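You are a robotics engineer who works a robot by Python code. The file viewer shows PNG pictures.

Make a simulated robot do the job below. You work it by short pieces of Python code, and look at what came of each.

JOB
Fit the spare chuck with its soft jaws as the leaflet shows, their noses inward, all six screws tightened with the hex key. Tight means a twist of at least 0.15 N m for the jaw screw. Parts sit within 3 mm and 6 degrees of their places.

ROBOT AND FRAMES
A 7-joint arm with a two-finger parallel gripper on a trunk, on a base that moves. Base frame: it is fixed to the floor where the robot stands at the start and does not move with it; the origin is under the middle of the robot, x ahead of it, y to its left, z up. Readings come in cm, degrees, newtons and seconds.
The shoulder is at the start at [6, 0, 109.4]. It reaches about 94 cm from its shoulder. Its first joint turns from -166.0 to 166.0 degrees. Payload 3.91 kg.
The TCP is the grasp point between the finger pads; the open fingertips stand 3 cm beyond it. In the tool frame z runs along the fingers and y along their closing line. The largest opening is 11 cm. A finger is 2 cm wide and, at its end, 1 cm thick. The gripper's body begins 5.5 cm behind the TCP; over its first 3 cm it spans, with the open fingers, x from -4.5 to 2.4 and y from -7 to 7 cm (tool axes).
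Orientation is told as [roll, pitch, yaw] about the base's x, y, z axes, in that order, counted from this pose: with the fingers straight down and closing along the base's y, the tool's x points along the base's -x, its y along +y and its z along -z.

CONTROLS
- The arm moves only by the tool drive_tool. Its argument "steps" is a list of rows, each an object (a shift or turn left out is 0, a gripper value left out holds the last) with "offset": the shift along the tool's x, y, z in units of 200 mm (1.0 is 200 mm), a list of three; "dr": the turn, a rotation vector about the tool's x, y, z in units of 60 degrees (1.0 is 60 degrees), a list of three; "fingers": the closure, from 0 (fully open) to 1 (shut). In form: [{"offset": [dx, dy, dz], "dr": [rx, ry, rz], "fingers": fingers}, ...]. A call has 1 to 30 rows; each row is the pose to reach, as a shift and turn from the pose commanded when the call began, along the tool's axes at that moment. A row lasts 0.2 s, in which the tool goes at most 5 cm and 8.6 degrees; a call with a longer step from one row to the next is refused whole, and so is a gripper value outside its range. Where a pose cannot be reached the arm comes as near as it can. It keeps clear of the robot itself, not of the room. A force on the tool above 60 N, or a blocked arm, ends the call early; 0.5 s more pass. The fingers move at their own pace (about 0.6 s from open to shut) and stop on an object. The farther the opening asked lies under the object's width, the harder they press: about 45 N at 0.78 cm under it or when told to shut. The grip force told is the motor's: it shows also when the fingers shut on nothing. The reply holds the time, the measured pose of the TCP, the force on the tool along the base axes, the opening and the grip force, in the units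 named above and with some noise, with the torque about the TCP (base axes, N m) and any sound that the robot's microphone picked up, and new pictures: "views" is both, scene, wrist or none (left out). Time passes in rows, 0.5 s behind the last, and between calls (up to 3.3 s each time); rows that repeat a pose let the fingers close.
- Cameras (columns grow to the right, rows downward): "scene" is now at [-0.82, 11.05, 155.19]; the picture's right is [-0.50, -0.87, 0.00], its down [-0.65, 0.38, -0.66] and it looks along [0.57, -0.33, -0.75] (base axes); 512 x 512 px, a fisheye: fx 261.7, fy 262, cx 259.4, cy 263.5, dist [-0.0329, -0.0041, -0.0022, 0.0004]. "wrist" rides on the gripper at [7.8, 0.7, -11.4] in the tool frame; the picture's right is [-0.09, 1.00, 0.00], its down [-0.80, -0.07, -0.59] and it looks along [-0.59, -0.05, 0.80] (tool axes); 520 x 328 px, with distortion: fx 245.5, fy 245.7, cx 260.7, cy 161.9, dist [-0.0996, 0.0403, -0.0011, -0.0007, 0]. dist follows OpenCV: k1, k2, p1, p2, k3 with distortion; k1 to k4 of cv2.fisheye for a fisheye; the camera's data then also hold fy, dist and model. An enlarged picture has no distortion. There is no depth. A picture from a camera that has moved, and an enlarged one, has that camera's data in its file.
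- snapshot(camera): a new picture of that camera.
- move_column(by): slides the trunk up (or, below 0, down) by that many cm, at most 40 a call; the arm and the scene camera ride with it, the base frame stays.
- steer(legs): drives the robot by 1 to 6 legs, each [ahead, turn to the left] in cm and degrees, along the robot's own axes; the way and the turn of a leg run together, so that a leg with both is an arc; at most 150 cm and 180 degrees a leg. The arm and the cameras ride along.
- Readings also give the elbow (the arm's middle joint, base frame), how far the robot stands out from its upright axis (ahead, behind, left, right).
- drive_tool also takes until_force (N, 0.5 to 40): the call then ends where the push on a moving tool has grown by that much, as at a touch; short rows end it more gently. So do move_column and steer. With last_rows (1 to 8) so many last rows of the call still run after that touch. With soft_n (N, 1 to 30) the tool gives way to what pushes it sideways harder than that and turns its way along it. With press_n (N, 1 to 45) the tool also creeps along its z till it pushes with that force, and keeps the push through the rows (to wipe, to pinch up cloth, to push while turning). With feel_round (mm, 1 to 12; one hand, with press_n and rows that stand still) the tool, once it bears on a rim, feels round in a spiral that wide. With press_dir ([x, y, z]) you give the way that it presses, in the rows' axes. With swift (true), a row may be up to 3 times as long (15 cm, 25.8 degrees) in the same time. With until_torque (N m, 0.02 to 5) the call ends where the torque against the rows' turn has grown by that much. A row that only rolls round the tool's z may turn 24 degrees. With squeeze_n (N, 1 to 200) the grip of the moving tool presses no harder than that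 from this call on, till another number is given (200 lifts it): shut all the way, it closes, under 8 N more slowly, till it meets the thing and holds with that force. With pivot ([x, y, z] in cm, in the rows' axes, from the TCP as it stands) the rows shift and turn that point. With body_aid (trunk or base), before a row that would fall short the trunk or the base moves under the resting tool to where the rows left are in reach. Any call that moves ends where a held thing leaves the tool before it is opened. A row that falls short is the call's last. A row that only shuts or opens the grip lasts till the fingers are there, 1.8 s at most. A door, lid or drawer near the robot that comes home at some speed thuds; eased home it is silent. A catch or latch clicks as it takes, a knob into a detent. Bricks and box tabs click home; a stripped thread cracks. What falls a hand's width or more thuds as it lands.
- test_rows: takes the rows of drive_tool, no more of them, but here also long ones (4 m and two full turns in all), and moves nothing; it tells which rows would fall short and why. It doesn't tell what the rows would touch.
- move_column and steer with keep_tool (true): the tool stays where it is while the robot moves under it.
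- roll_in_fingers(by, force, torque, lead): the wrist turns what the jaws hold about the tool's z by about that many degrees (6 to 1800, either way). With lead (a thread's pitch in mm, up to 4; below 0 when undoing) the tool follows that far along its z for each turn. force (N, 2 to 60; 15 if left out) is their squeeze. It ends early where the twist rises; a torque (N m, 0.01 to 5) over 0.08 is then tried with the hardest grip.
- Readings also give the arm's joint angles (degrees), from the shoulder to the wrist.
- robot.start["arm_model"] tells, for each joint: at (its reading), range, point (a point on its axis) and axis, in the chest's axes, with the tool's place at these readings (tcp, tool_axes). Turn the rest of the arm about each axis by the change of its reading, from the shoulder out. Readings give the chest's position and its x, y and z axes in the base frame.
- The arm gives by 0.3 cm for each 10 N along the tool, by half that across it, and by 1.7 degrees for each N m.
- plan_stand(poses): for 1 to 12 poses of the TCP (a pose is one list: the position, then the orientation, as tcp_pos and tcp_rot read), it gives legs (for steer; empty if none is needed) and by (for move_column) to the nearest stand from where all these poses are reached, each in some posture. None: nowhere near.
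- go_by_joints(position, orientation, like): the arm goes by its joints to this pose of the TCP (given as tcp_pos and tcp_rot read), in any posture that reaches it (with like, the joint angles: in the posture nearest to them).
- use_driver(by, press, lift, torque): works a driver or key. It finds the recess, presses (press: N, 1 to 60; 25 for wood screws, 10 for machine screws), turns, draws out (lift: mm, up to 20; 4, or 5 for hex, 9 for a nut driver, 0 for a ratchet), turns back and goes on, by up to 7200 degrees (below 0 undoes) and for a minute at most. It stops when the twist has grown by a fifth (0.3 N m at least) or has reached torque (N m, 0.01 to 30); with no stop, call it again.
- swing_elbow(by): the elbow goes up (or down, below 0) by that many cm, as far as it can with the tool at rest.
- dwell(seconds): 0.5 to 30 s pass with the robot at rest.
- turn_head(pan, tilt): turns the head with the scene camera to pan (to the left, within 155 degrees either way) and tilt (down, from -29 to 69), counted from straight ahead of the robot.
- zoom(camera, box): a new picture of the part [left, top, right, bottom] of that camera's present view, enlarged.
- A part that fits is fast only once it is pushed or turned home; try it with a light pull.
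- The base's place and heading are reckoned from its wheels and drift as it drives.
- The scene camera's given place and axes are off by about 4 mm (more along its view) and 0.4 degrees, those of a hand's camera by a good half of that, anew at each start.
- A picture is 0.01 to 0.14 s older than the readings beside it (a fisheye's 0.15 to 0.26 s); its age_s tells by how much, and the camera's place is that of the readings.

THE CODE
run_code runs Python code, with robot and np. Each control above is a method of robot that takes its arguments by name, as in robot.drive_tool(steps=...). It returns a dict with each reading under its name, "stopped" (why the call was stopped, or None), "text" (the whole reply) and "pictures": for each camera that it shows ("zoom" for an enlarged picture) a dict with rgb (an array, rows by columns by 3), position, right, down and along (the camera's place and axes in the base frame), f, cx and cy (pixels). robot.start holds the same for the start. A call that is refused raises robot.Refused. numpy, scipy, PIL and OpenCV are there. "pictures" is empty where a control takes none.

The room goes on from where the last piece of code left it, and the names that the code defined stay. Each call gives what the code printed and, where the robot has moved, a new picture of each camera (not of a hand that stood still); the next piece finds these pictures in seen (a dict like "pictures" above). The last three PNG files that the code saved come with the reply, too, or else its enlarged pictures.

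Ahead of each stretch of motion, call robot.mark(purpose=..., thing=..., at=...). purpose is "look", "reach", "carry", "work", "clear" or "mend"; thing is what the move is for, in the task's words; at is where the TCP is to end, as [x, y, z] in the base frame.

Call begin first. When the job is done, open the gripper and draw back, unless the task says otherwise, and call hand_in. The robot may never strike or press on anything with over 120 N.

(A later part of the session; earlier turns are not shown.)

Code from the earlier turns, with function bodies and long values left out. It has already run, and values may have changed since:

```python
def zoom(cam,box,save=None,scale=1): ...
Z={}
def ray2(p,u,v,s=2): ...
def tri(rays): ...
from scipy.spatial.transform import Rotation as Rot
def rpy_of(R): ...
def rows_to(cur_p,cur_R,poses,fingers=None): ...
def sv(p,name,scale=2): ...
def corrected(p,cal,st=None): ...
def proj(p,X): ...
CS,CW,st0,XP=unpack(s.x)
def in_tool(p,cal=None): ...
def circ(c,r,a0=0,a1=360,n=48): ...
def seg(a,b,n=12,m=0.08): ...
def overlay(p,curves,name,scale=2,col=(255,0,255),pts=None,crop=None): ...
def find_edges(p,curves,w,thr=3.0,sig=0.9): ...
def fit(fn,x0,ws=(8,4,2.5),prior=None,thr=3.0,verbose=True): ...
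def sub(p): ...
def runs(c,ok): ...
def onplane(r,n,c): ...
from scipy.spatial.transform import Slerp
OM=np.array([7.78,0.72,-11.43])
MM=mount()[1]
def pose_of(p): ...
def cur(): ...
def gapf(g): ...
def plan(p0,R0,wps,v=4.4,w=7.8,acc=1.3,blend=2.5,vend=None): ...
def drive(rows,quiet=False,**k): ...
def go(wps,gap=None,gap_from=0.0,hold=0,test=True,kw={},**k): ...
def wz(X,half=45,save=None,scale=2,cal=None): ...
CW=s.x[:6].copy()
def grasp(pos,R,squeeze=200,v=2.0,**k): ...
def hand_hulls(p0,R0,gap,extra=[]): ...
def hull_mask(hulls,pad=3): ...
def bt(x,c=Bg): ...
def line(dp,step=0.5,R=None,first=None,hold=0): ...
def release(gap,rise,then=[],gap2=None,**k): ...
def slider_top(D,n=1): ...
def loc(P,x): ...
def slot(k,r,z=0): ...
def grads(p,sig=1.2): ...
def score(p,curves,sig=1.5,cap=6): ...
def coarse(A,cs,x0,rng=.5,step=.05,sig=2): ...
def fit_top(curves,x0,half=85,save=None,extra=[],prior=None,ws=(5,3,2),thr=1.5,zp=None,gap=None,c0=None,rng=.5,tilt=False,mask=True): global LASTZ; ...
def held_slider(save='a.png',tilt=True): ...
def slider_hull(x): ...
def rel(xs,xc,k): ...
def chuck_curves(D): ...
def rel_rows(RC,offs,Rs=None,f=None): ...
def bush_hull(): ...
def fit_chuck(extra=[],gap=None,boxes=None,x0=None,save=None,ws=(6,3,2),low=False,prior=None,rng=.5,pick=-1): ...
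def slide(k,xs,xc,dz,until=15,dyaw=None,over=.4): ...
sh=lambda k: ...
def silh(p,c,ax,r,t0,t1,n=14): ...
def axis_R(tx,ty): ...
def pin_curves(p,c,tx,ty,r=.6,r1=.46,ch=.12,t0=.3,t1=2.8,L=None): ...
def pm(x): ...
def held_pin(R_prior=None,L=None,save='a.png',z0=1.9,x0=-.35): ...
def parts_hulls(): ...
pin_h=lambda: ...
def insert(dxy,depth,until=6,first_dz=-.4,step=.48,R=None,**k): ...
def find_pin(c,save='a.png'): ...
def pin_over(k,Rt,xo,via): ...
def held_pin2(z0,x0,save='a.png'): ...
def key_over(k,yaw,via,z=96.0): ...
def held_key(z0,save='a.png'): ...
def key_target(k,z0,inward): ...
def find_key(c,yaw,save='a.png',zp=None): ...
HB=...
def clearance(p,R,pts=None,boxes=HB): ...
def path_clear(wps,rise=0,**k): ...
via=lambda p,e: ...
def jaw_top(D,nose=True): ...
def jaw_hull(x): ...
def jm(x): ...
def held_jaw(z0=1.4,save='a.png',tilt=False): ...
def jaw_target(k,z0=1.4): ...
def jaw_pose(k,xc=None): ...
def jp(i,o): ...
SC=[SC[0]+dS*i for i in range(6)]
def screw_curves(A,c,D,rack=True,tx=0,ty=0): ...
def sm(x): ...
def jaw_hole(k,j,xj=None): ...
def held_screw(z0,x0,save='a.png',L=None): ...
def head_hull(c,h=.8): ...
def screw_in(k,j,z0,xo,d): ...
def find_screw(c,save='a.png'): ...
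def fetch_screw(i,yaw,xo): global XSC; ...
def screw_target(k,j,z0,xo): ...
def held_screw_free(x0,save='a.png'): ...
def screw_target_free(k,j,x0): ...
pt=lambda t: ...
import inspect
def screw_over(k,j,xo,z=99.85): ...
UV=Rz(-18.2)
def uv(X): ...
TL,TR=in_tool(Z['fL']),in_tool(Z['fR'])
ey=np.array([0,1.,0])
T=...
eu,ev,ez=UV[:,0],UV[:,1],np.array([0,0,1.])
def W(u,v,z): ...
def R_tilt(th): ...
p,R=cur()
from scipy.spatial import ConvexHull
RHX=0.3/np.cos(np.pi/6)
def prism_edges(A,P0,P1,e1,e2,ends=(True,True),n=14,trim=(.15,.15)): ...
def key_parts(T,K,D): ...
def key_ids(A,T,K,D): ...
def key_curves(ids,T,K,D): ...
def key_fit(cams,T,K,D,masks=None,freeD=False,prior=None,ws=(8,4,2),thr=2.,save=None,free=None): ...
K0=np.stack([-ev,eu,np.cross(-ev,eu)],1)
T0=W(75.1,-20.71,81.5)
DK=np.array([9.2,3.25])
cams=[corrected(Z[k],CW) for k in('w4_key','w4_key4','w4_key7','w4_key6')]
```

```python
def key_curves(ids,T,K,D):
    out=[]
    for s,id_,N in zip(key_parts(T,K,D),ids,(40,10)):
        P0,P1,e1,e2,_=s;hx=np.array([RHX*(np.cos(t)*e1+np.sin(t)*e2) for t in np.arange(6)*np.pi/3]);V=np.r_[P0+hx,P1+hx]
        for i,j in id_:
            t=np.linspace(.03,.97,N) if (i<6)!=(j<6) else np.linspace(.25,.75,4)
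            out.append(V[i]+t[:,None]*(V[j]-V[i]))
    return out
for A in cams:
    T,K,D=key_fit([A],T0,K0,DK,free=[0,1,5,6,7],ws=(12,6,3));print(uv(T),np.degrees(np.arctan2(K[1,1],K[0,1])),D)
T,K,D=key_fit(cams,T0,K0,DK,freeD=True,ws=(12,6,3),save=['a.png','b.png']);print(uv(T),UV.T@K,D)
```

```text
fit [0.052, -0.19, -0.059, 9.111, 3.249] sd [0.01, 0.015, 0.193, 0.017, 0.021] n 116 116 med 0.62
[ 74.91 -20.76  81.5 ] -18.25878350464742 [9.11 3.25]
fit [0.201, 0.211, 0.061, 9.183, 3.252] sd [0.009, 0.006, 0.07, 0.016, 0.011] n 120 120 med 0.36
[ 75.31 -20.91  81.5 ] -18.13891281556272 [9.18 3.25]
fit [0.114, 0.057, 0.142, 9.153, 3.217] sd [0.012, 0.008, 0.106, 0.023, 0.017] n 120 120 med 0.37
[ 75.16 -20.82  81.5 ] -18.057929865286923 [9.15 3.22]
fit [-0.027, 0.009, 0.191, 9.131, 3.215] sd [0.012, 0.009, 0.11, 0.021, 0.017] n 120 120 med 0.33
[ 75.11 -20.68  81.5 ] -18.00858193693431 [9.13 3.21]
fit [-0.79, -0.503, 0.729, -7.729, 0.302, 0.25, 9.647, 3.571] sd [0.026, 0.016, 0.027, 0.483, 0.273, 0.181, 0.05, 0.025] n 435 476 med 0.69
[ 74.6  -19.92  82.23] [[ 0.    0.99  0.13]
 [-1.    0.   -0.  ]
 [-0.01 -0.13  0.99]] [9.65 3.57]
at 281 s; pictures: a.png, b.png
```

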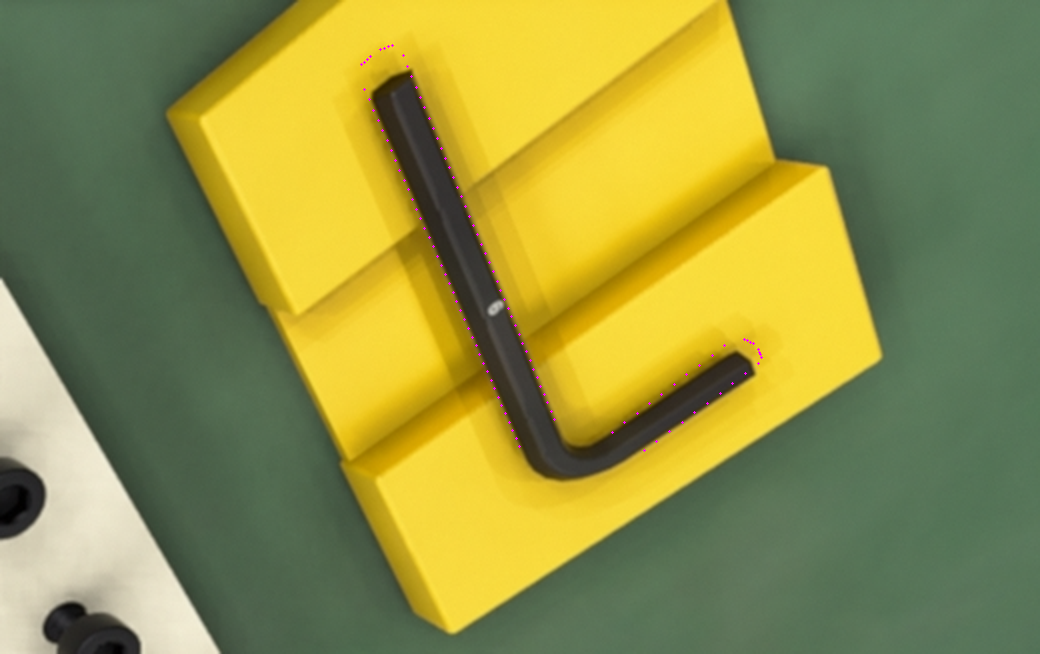

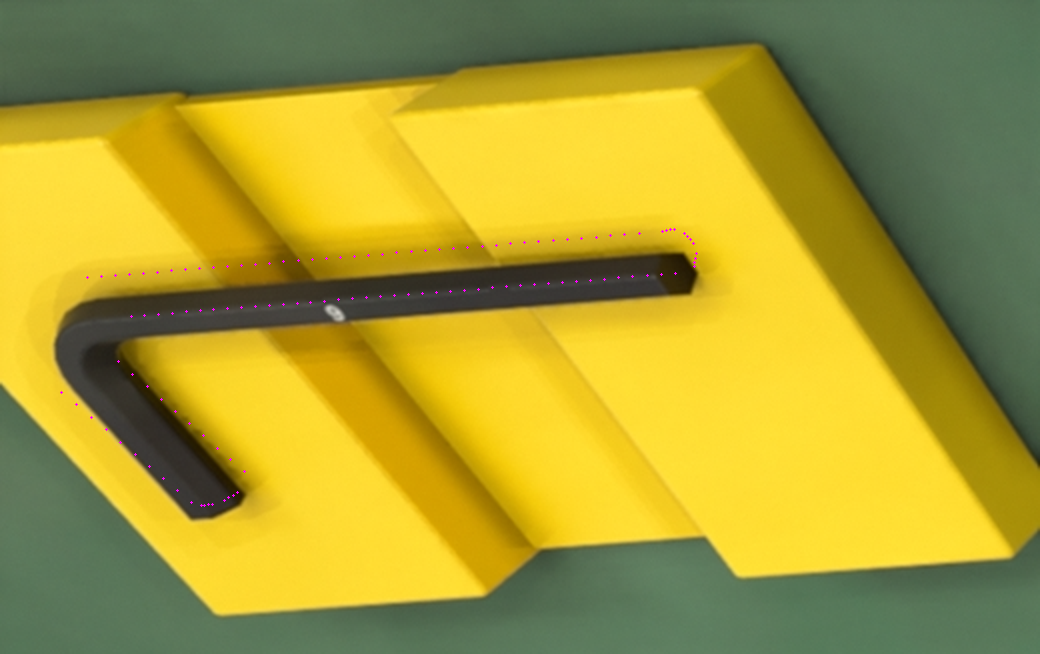

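```python
DK=np.array([9.14,3.23]);T0=W(75.1,-20.78,81.5)
RA=R_tilt(45);GT=np.array([-.3,0,2.3]);G=T0-ev*5.05;pg=G-RA@GT
p,R=cur();Rm=Slerp([0,1],Rot.from_matrix([R,RA]))([.6]).as_matrix()[0]
robot.mark(purpose='reach',thing='hex key',at=pg.round(1).tolist())
r=release(2.5,3.8,[(np.r_[p[:2]*.35+pg[:2]*.65,99],Rm),(pg+[0,0,6.5]+ev*1.0,RA),(pg+[0,0,3.0],RA)],blend=3)
p,R=cur();print(p,rpy_of(R))
z=wz(T0-ev*3.5,100);A=corrected(z,CW);mk=hull_mask(hand_hulls(p,R,2.5),pad=2)
T,K,D=key_fit([A],T0,K0,DK,masks=[mk],free=[0,1,5],ws=(14,6,3),save=['a.png']);print(uv(T),UV.T@K)
```

```text
t 284.9 p [62.98, -49.2, 86.01] [-0.4, 45.2, -108.2] F [0.5, -0.3, 0.2] T [0.02, 0.04, -0.02] gap 2.55 0.1 q [63.4, 74.1, 3.8, 60.3, 27.6, 81.1, 33.3] ["joints allow a turn about the tool's z of: [150.0, -240.0]"]
[ 62.81 -49.08  85.97] [  -0.64   45.3  -108.41]
fit [-0.239, -0.337, 0.057] sd [0.01, 0.009, 0.136] n 86 86 med 0.55
[ 74.76 -20.54  81.5 ] [[ 0.  1.  0.]
 [-1.  0.  0.]
 [ 0.  0.  1.]]
at 285 s; pictures: scene, wrist, a.png
```

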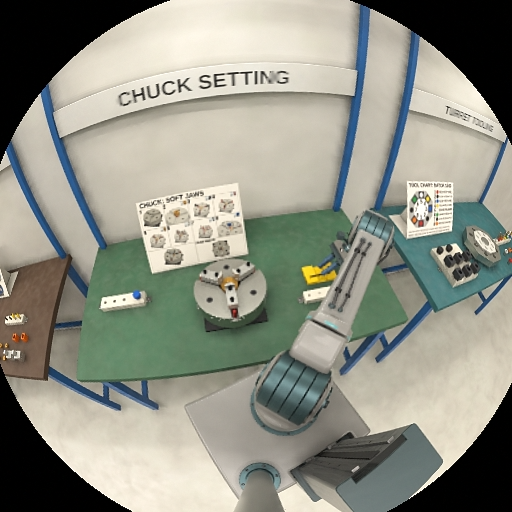

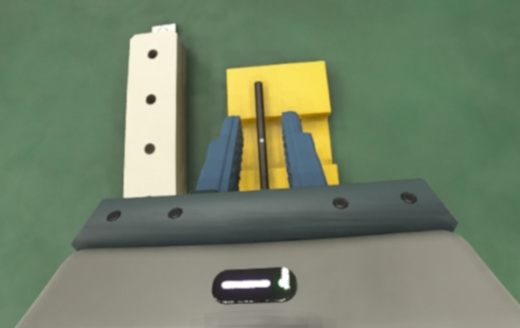

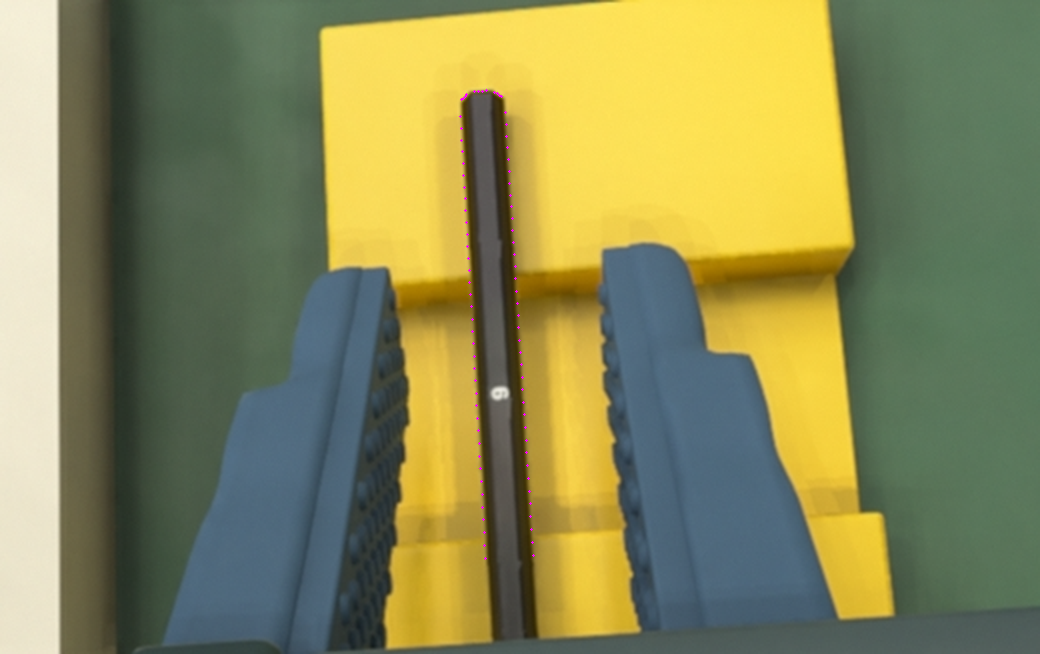

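```python
def rect_fn(A,x,mk):
    u0,v0,z0=x
    return [seg(W(u0,v0-4.2,z0),W(u0,v0-.2,z0),14),seg(W(u0+.2,v0,z0),W(u0+7.7,v0,z0),14),seg(W(u0+7.95,v0-4.2,z0),W(u0+7.95,v0-.2,z0),14)]
z=wz(W(76.3,-22,81.15),110);A=corrected(z,CW)
x=fit(lambda x:[(A,rect_fn(A,x,None))],[72.3,-18.9,81.15],ws=(10,5,2));overlay(A,rect_fn(A,x,None),'a.png')
T,K,D=key_fit([A],np.r_[T[:2],x[2]+.33],K0,DK,masks=[hull_mask(hand_hulls(*cur(),2.5),pad=2)],free=[0,1,5],ws=(14,6,3));print(uv(T),cur()[0],uv(pose_of(z)[0]))
print(uv(T)-x)
Z['w4_rack3']=wz(W(66.4,-21.5,82),80,'b.png')
```

```text
fit [72.231, -18.919, 81.24] sd [0.005, 0.015, 0.022] n 42 42 med 0.05
fit [0.02, 0.003, 0.063] sd [0.013, 0.013, 0.208] n 72 72 med 0.56
[ 74.77 -20.56  81.57] [ 62.81 -49.08  85.97] [ 75.   -27.01  85.97]
[ 2.53 -1.64  0.33]
at 285 s; pictures: a.png, b.png
```

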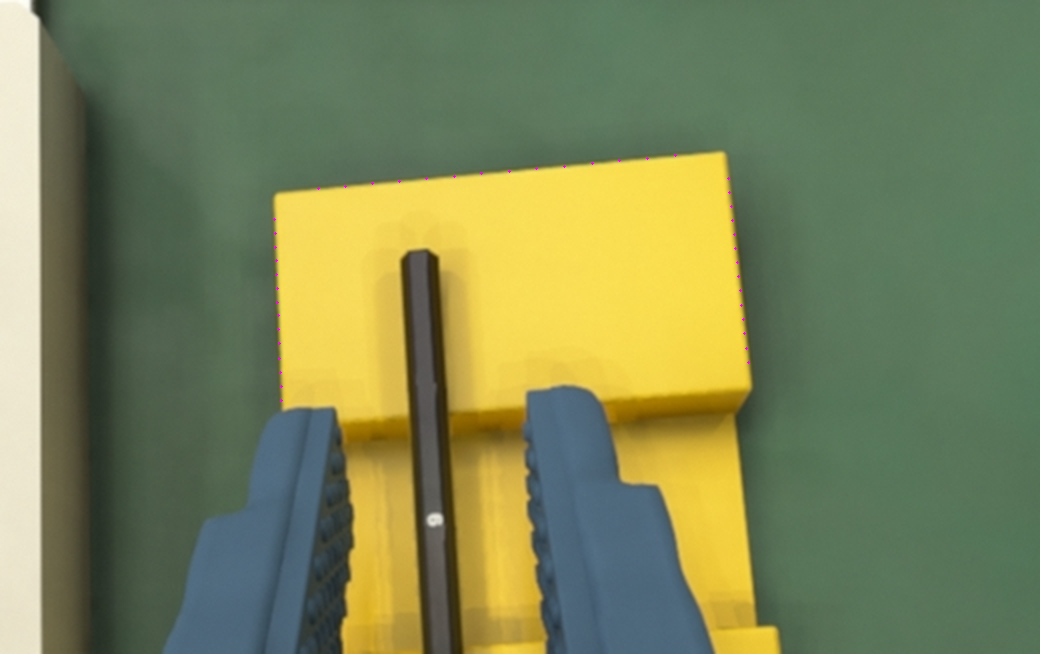

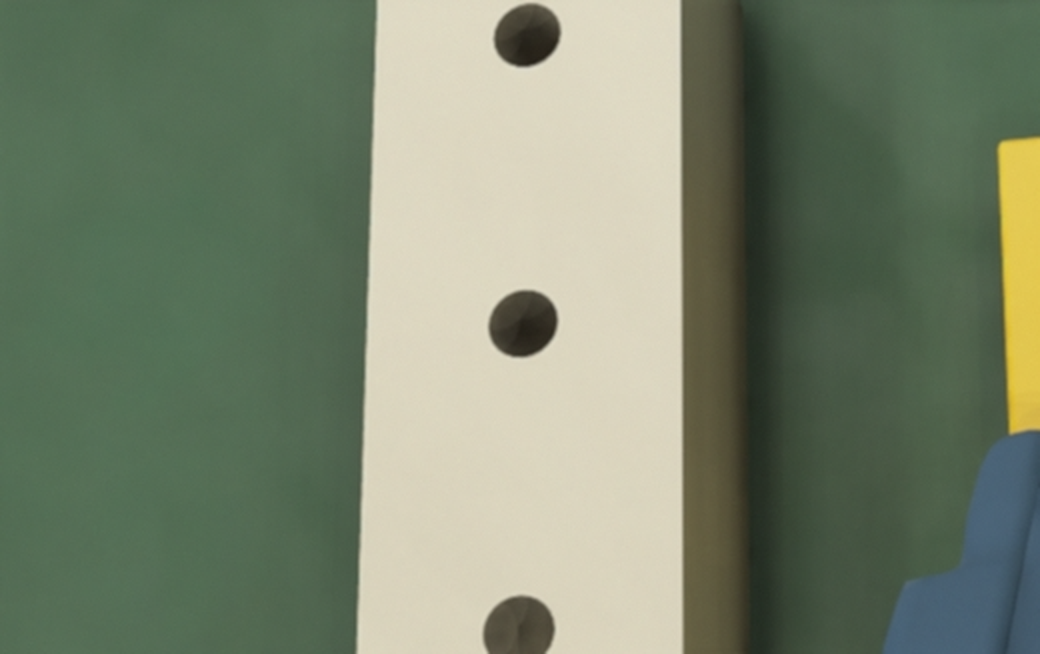

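```python
p,R=cur();TA=T.copy();G=TA-ev*5.05;pg=G-R@GT;print(pg-p)
r=grasp(pg,R)
p,R=cur();PA_,RA_=p.copy(),R.copy();print(p,rpy_of(R))
z=wz(TA-ev*3.5,100);A=corrected(z,CW);mk=hull_mask(hand_hulls(p,R,.6),pad=1)
T,K,D=key_fit([A],TA,K0,DK,masks=[mk],free=[0,1,5],ws=(10,5,3),save=['a.png']);print(uv(T),UV.T@K,'tip in tool',R.T@(T-p))
zoom('scene',[290,240,350,300],'b.png');
```

```text
[-0.21  0.04 -2.57]
t 286.5 p [62.71, -49.26, 83.42] [-0.3, 45.3, -108.1] F [0.2, 0.0, -0.5] T [0.02, -0.04, 0.0] gap 0.56 45.0 q [63.6, 77.0, 3.6, 58.7, 27.6, 80.2, 32.4] ['mean force: [-0.19, 0.16, 0.54]', "joints allow a turn about the tool's z of: [150.0, -240.0]"]
[ 62.46 -49.28  83.52] [  -0.38   45.19 -108.18]
fit [0.255, -0.123, 0.259] sd [0.01, 0.011, 0.424] n 48 48 med 0.64
[ 74.64 -20.82  81.57] [[ 0.  1.  0.]
 [-1.  0.  0.]
 [ 0.  0.  1.]] tip in tool [ 3.19 -0.04  5.98]
at 287 s; pictures: scene, wrist, a.png, b.png
```

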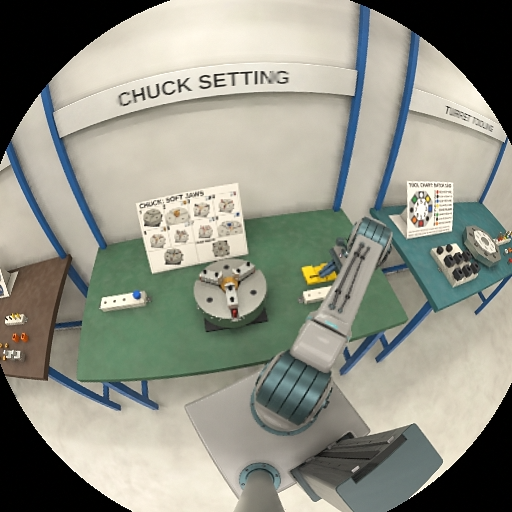

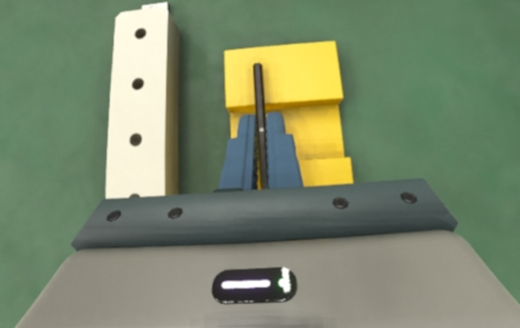

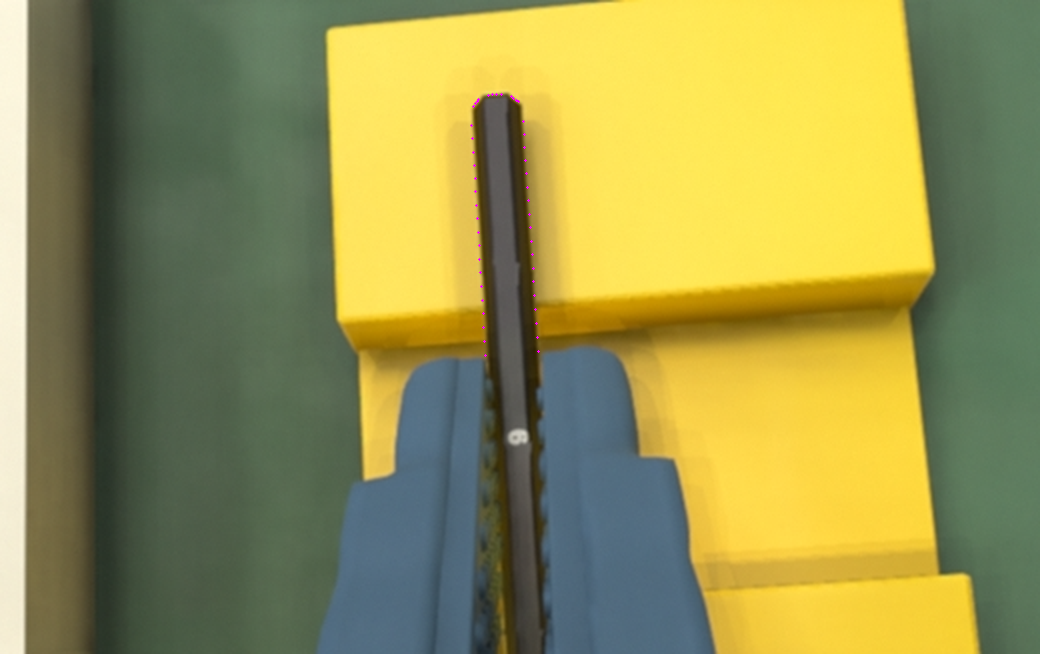

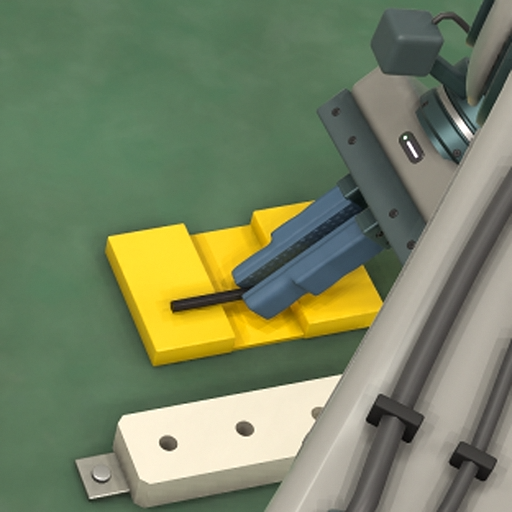

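```python
TT=R.T@(T-p);KT=R.T@K;print(TT,KT)
def rot_u(a): return Rot.from_rotvec(eu*np.radians(a)).as_matrix()
KB=np.stack([ez,eu,np.cross(ez,eu)],1);RB=KB@KT.T;print(rpy_of(RB))
HOLE=np.r_[SC[3][:2],81.96];print(uv(HOLE))
sl=Slerp([0,1],Rot.from_matrix([R,RB]))
def tp(tip,f): 
    Rr=sl([f]).as_matrix()[0];return (tip-Rr@TT,Rr)
e=HOLE+[0,0,.6]
wp=[tp(T+[0,0,2.5],0),tp(T*.7+e*.3+[0,0,4],.3),tp(T*.35+e*.65+[0,0,4],.65),tp(e+[0,0,2.2],1),tp(e,1)]
poses,u=plan(p,R,wp,blend=2);print(len(poses),[round((a+b@TT)[2],1) for a,b in poses],[round(min((a+b@np.array([x,0,3]))[2] for x in(-1,1)),1) for a,b in poses])
robot.mark(purpose='carry',thing='hex key',at=(wp[-1][0]-[0,0,2.3]).round(1).tolist())
r=go(wp,blend=2,hold=1)
p,R=cur();print(p,rpy_of(R),'tip',uv(p+R@TT))
z=wz(HOLE+[0,0,1.5],70,'a.png');zoom('scene',[290,240,360,310],'b.png');
```

```text
[ 3.19 -0.04  5.98] [[-0.7   0.    0.71]
 [-0.    1.   -0.  ]
 [-0.71 -0.   -0.7 ]]
[  -0.05  -44.81 -108.43]
[ 66.38 -29.46  81.96]
17 [np.float64(82.3), np.float64(84.0), np.float64(84.5), np.float64(84.9), np.float64(85.4), np.float64(85.8), np.float64(85.8), np.float64(85.8), np.float64(86.0), np.float64(86.1), np.float64(85.7), np.float64(85.3), np.float64(85.0), np.float64(84.8), np.float64(84.5), np.float64(83.1), np.float64(82.6)] [np.float64(81.4), np.float64(83.2), np.float64(84.2), np.float64(85.3), np.float64(86.5), np.float64(87.5), np.float64(88.1), np.float64(88.7), np.float64(89.2), np.float64(89.5), np.float64(89.3), np.float64(88.9), np.float64(88.7), np.float64(88.5), np.float64(88.1), np.float64(86.8), np.float64(86.2)]
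t 290.3 p [54.91, -46.78, 88.8] [0.2, -44.6, -108.6] F [-0.7, -0.1, -0.1] T [-0.01, 0.05, 0.02] gap 0.56 44.9 q [-0.4, 66.6, -49.8, 119.1, 15.6, 0.1, 69.9] ["joints allow a turn about the tool's z of: [250.0, -360.0]"]
[ 54.81 -46.8   89.  ] [   0.07  -44.77 -108.63] tip [ 66.64 -29.28  82.51]
at 290 s; pictures: scene, wrist, a.png, b.png
```

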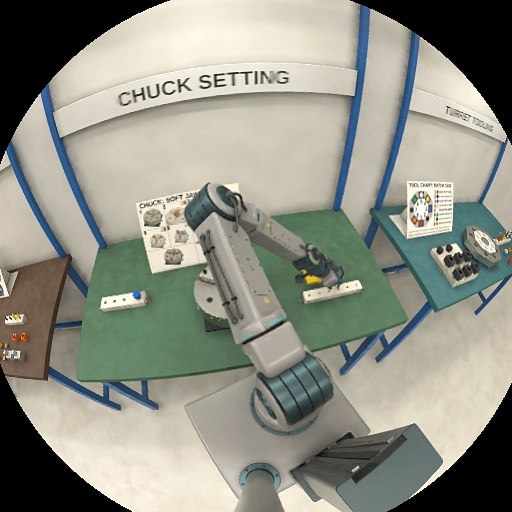

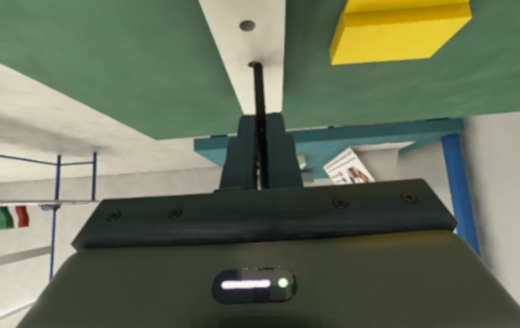

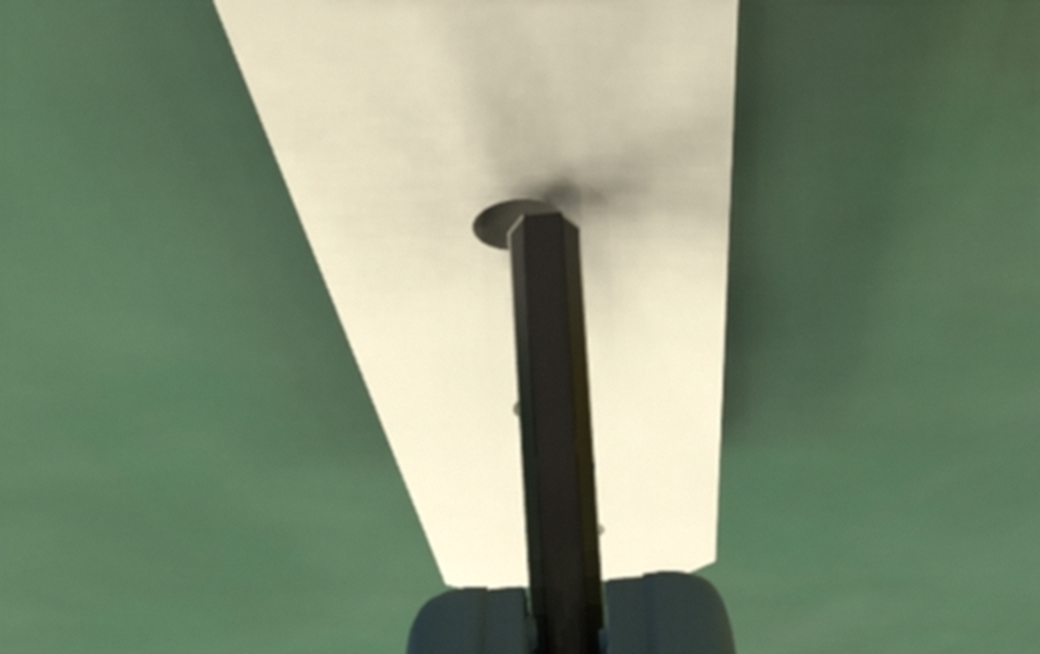

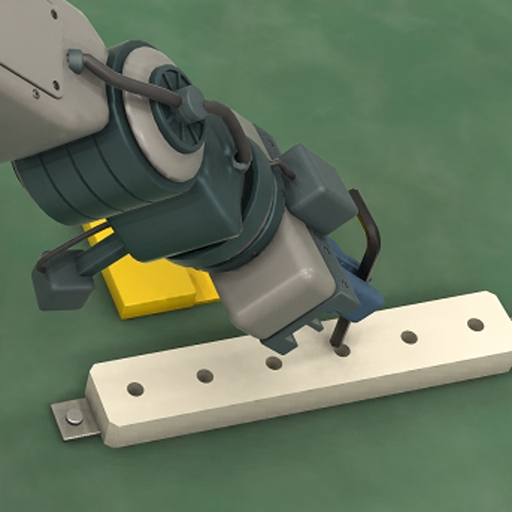

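```python
def key_in_tool(TT,KT,free=(0,1,5),save='c.png',half=60,gap=.6,ws=(6,3,2),ctr=1.8,extra=[]):
    p,R=cur();T=p+R@TT;K=R@KT
    z=wz(T+K[:,0]*ctr,half);A=corrected(z,CW);mk=hull_mask(hand_hulls(p,R,gap,extra),pad=1)
    T,K,D=key_fit([A],T,K,DK,masks=[mk],free=list(free),ws=ws,save=[save]);return R.T@(T-p),R.T@K
TT2,KT2=key_in_tool(TT,KT);print(TT2,TT)
p,R=cur();tip=p+R@TT2
z=wz(HOLE+ev*1.8,70);A=corrected(z,CW)
kh=np.r_[circ(tip,.37,n=12),circ(tip+[0,0,8],.37,n=12)];mk=hull_mask([kh]+hand_hulls(p,R,.6),pad=2)
def rk(x):
    c=W(*x[:3]);w=x[3]
    return [circ(c,.453,n=30),circ(c+ev*4,.453,n=30),seg(c+eu*w+ev*5,c+eu*w-ev*3,20),seg(c-eu*w+ev*5,c-eu*w-ev*3,20)]
for q in [(290,200),(733,200)]: pass
x0=np.r_[uv(HOLE),2.0]
best=max((score(A,rk(x0+[a,b,c,0])[:2],3),a,b,c) for a in np.arange(-.4,.41,.1) for b in np.arange(-.5,.51,.1) for c in np.arange(-.3,.31,.06));print(best);x0[:3]+=best[1:]
sel=[(i,a,b) for i,k in enumerate(rk(x0)) for a,b in runs(k,mk(A,k))]
fn=lambda y:(lambda al:[(A,[al[i][a:b] for i,a,b in sel])])(rk(y))
x=fit(fn,x0,ws=(8,4,2));overlay(*fn(x)[0],'a.png');print('hole-tip',x[:3]-uv(tip))
zs=zoom('scene',[312,268,355,311],'b.png');S=corrected(sub(zs),CS)
```

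```text
fit [0.024, 0.035, -0.558] sd [0.007, 0.006, 0.191] n 44 44 med 0.64
[ 3.18 -0.01  5.96] [ 3.19 -0.04  5.98]
(np.float64(305.24012534097585), np.float64(-1.1102230246251565e-16), np.float64(-0.20000000000000007), np.float64(0.24000000000000005))
fit [66.396, -29.759, 82.133, 2.072] sd [0.003, 0.028, 0.021, 0.005] n 87 87 med 0.11
hole-tip [-0.28 -0.48 -0.4 ]
at 290 s; pictures: c.png, a.png, b.png
```

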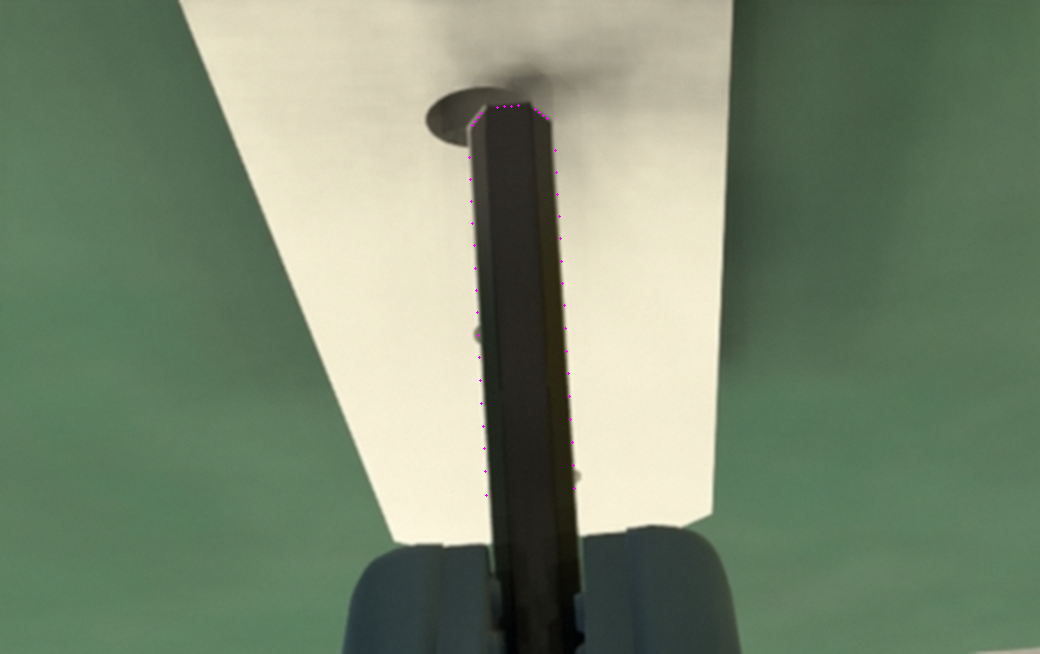

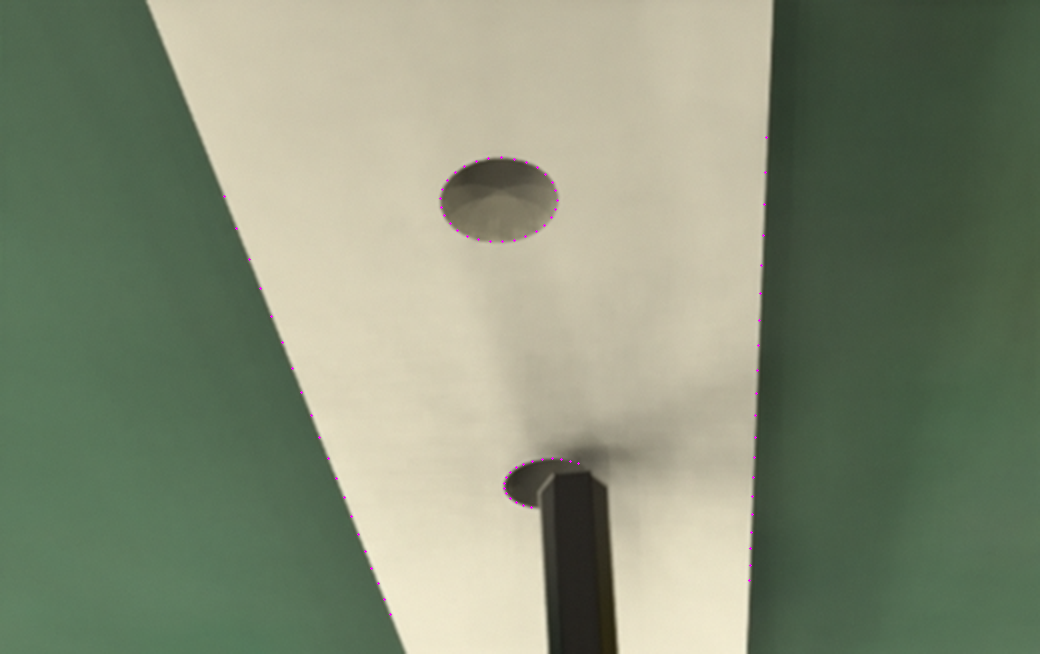

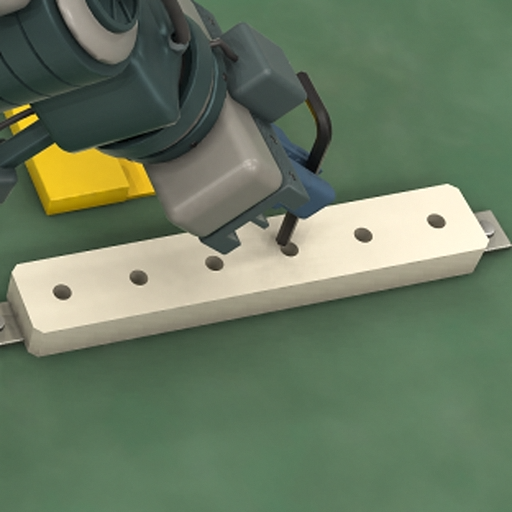

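```python
def hole_tip_scene(tip_rel,hole0=HOLE,K=None,box_=(318,268,352,302)):
    zs=zoom('scene',list(box_));S=corrected(sub(zs),CS)
    f=lambda y:[(S,[circ(W(y[0],y[1]+4*i,81.96),.453,n=24) for i in(-2,-1,2)])]
    y0=uv(hole0)[:2];best=max((score(S,f(y0+[a,b])[0][1],3),a,b) for a in np.arange(-1,1.01,.1) for b in np.arange(-1,1.01,.1))
    y=fit(f,y0+best[1:],ws=(4,2));h=W(y[0],y[1],81.96)
    T=h+tip_rel;ids=key_ids(S,T,K,DK)
    def mk(A_,c): return (c[:,2]-T[2]<2.3)|(c[:,2]-T[2]>6.6)
    T2,_,_=key_fit([S],T,K,DK,masks=[mk],free=[1,2],ws=(6,3,2),save=['b.png'])
    vs=T2-S['position'];return T2-h,vs/np.linalg.norm(vs)
dw=tip-W(*x[:3]);vw=tip-A['position'];vw/=np.linalg.norm(vw)
ds,vs=hole_tip_scene(dw,K=R@KT2)
X,e=tri([(dw,vw),(ds,vs)]);print('tip-hole wrist',uv(dw),'scene',uv(ds),'both',uv(X),e,uv(vw),uv(vs))
```

```text
fit [66.246, -29.45] sd [0.009, 0.01] n 72 72 med 0.26
fit [0.029, -0.101] sd [0.015, 0.012] n 61 62 med 0.42
tip-hole wrist [0.28 0.48 0.4 ] scene [0.31 0.38 0.4 ] both [0.29 0.38 0.37] [0.03011296796830743, 0.0301129679683074] [-0.04 -0.86 -0.51] [ 0.48 -0.4  -0.78]
at 290 s; pictures: b.png
```

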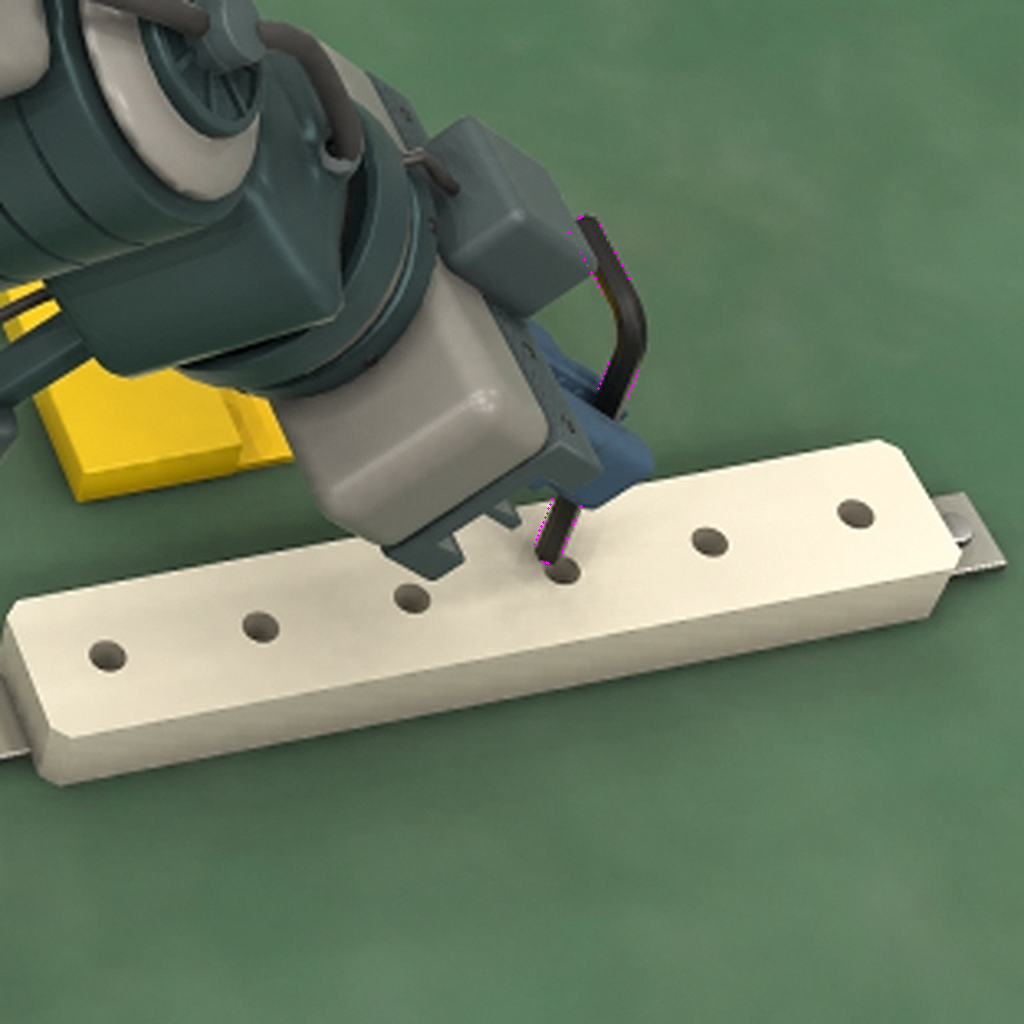

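```python
def tip_over_hole(TT,KT,scene=True):
    p,R=cur();tip=p+R@TT
    z=wz(HOLE+ev*1.8,70);A=corrected(z,CW)
    kh=np.r_[circ(tip,.37,n=12),circ(tip+[0,0,8],.37,n=12)];mk=hull_mask([kh]+hand_hulls(p,R,.6),pad=2)
    x0=np.r_[uv(HOLE),2.07]
    best=max((score(A,rk(x0+[a,b,c,0])[:2],3),a,b,c) for a in np.arange(-.4,.41,.1) for b in np.arange(-.5,.51,.1) for c in np.arange(-.3,.31,.06));x0[:3]+=best[1:]
    sel=[(i,a,b) for i,k in enumerate(rk(x0)) for a,b in runs(k,mk(A,k))]
    fn=lambda y:(lambda al:[(A,[al[i][a:b] for i,a,b in sel])])(rk(np.r_[y,2.072]))
    x=fit(fn,x0[:3],ws=(8,4,2));overlay(*fn(x)[0],'a.png')
    dw=tip-W(*x[:3]);vw=tip-A['position'];vw/=np.linalg.norm(vw)
    if not scene: print(uv(dw));return dw
    ds,vs=hole_tip_scene(dw,K=R@KT)
    X,e=tri([(dw,vw),(ds,vs)]);print('tip-hole wrist',uv(dw),'scene',uv(ds),'both',uv(X),np.round(e,2));return X
p,R=cur();dd=W(-.26,-.35,-.05)
r=drive(rel_rows(R,[dd*.5,dd]))
X=tip_over_hole(TT2,KT2)
```

```text
t 291.2 p [54.28, -47.1, 88.96] [0.1, -44.6, -108.6] F [-0.9, 0.0, 0.1] T [0.01, 0.0, -0.03] gap 0.56 45.0 q [0.4, 66.4, -49.5, 119.4, 15.3, -0.6, 69.6] ["joints allow a turn about the tool's z of: [180.0, -360.0]"]
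fit [66.305, -29.801, 81.944] sd [0.002, 0.011, 0.009] n 91 91 med 0.08
fit [66.259, -29.446] sd [0.009, 0.01] n 72 72 med 0.25
fit [-0.037, 0.011] sd [0.018, 0.016] n 61 62 med 0.49
tip-hole wrist [-0.06  0.13  0.36] scene [-0.1   0.15  0.36] both [-0.07  0.13  0.34] [0.01 0.01]
at 291 s; pictures: scene, wrist, a.png, b.png
```

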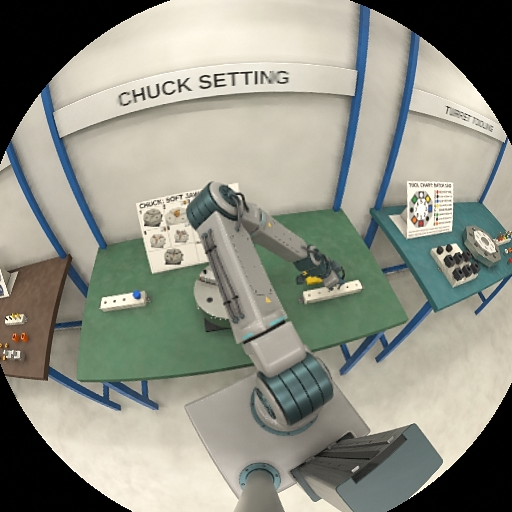

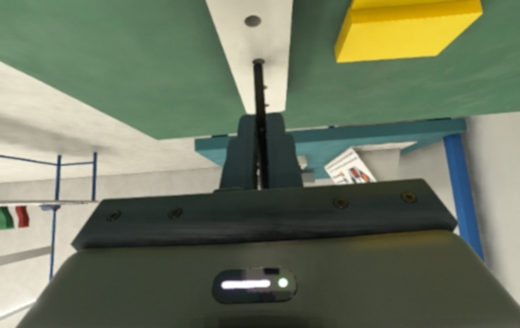

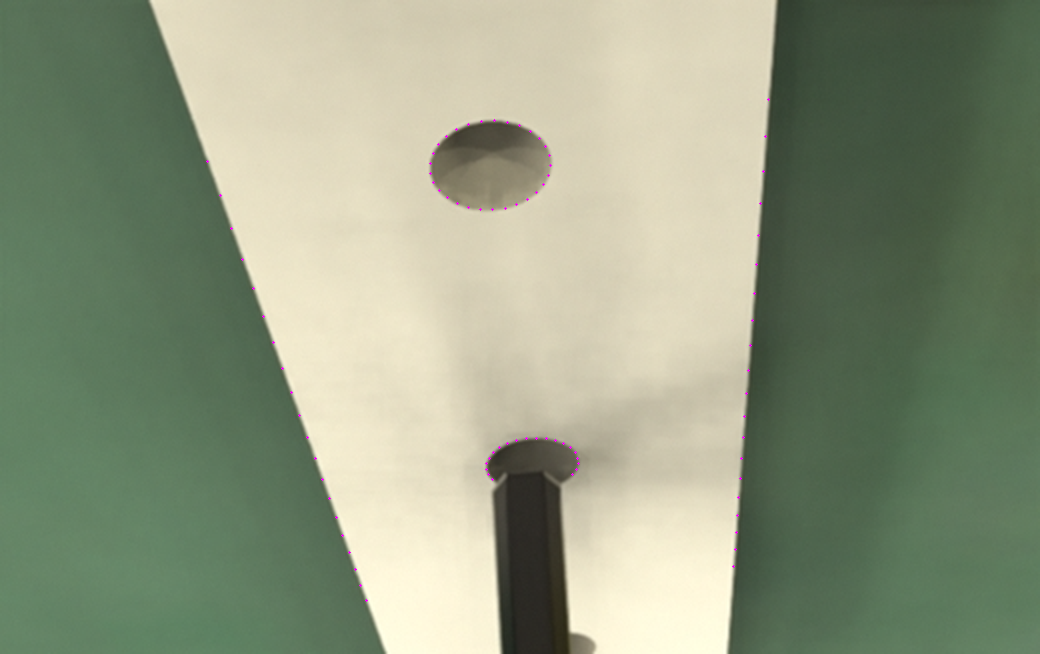

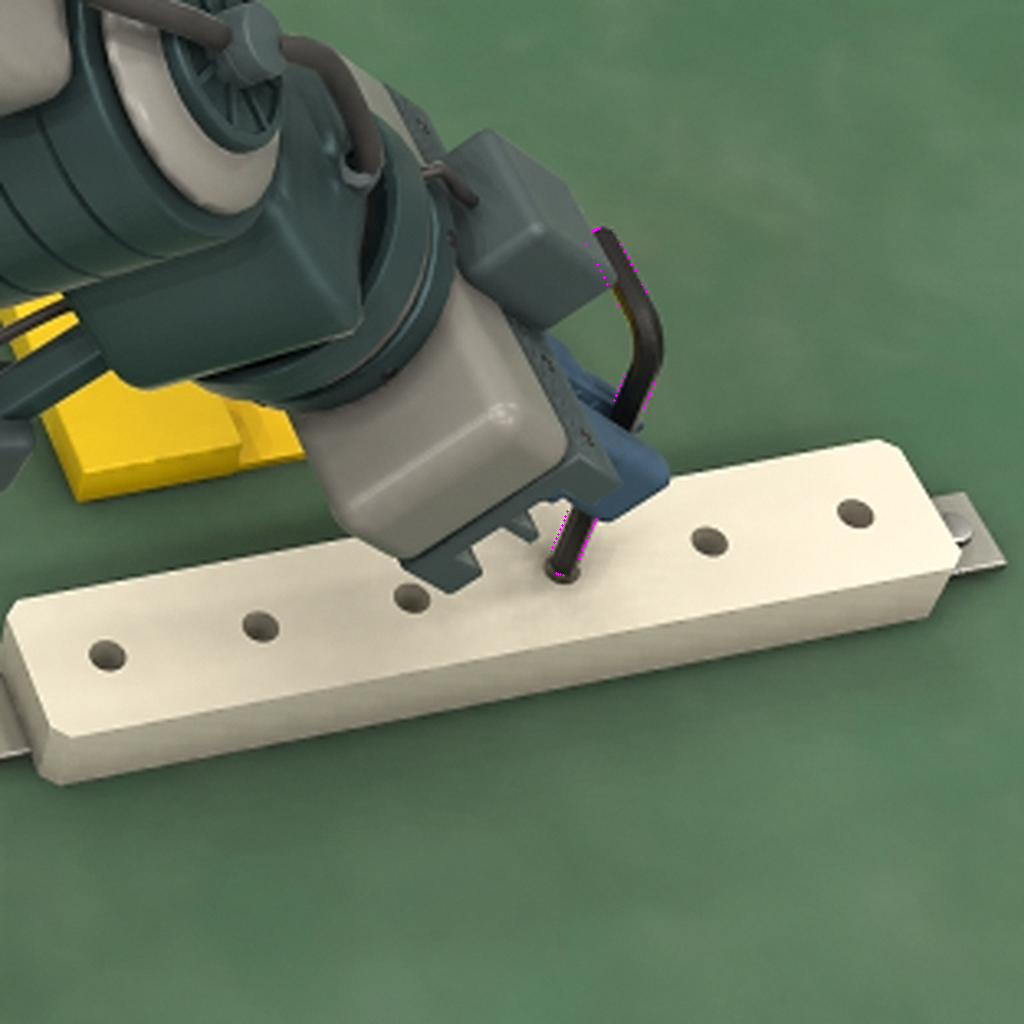

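```python
dd=W(.04,-.11,0)
r=insert(dd[:2],.34+1.8+.35,until=4,first_dz=-.05,step=.35)
X=tip_over_hole(TT2,KT2,scene=False);zoom('scene',[318,268,352,302],'b.png');
```

```text
t 293.4 p [54.36, -47.22, 86.87] [0.2, -44.6, -108.6] F [0.6, -0.1, 1.1] T [0.02, -0.04, -0.01] gap 0.56 45.1 q [1.3, 69.1, -48.0, 118.0, 16.5, -1.7, 70.3] ["joints allow a turn about the tool's z of: [180.0, -360.0]", "stopped in row 8: the force on the tool changed by as much as was asked; the commanded pose now lies on the row's line, as far along as the tool got"]
went [ 0.1  -0.19 -1.88] at [ 54.37 -47.23  86.89] [   0.11  -44.65 -108.63]
fit [66.372, -29.816, 82.114] sd [0.002, 0.012, 0.007] n 79 79 med 0.11
[ 0.03 -0.   -1.69]
at 293 s; pictures: scene, wrist, a.png, b.png
```

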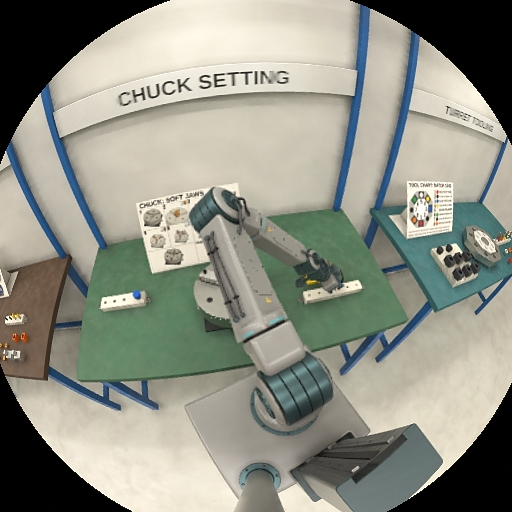

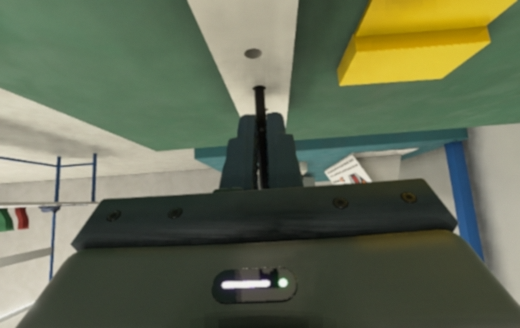

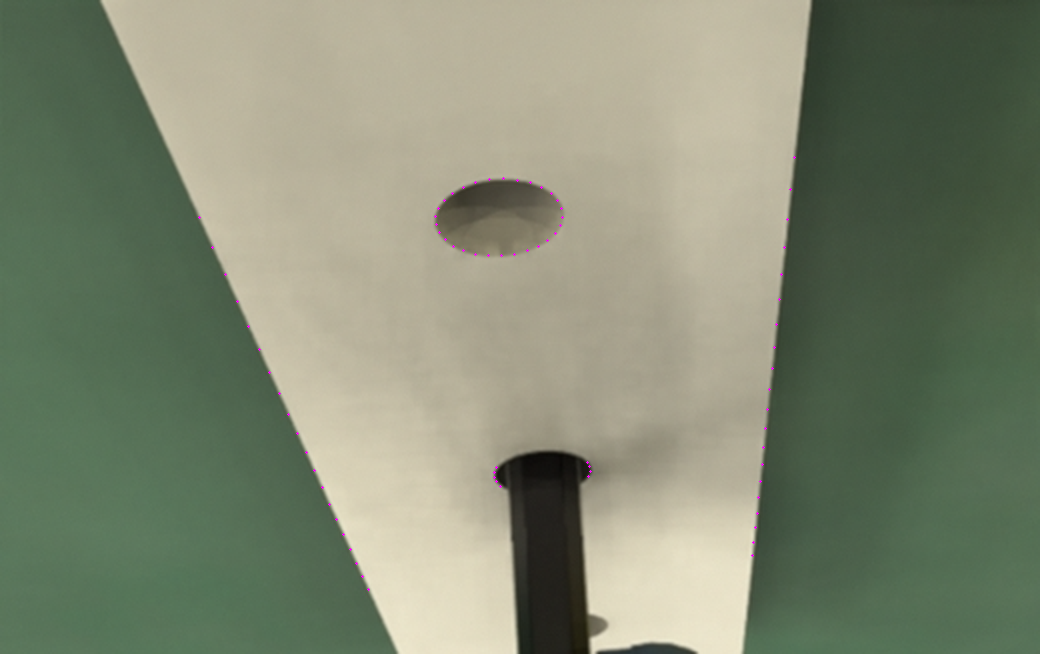

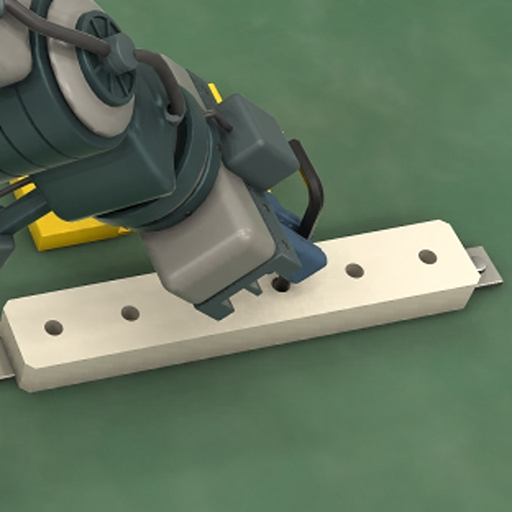

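```python
p,R=cur();PB_,RB_=p.copy(),R.copy();TB=p+R@TT2;print(uv(TB))
robot.mark(purpose='reach',thing='hex key',at=[HOLE[0]+.9,HOLE[1]-.3,87.6])
offs=[np.zeros(3),np.zeros(3),-R[:,2]*.8,-R[:,2]*2.3,-R[:,2]*3.8,-R[:,2]*4.6]
rows=rel_rows(R,offs)
for q,g in zip(rows,[1.6,3,3,3,3,3]): q['fingers']=gapf(g)
r=drive(rows)
p,R=cur();z=wz(TB+[0,0,4],110,'a.png');zoom('scene',[318,262,358,302],'b.png');
```

```text
[ 66.4  -29.82  80.42]
t 295.4 p [55.33, -44.01, 90.21] [0.3, -44.6, -108.7] F [0.2, 0.7, 0.6] T [-0.02, 0.01, 0.05] gap 2.98 0.1 q [-5.4, 65.0, -51.3, 122.1, 17.0, 1.7, 70.2] ["joints allow a turn about the tool's z of: [160.0, -340.0]"]
at 295 s; pictures: scene, wrist, a.png, b.png
```

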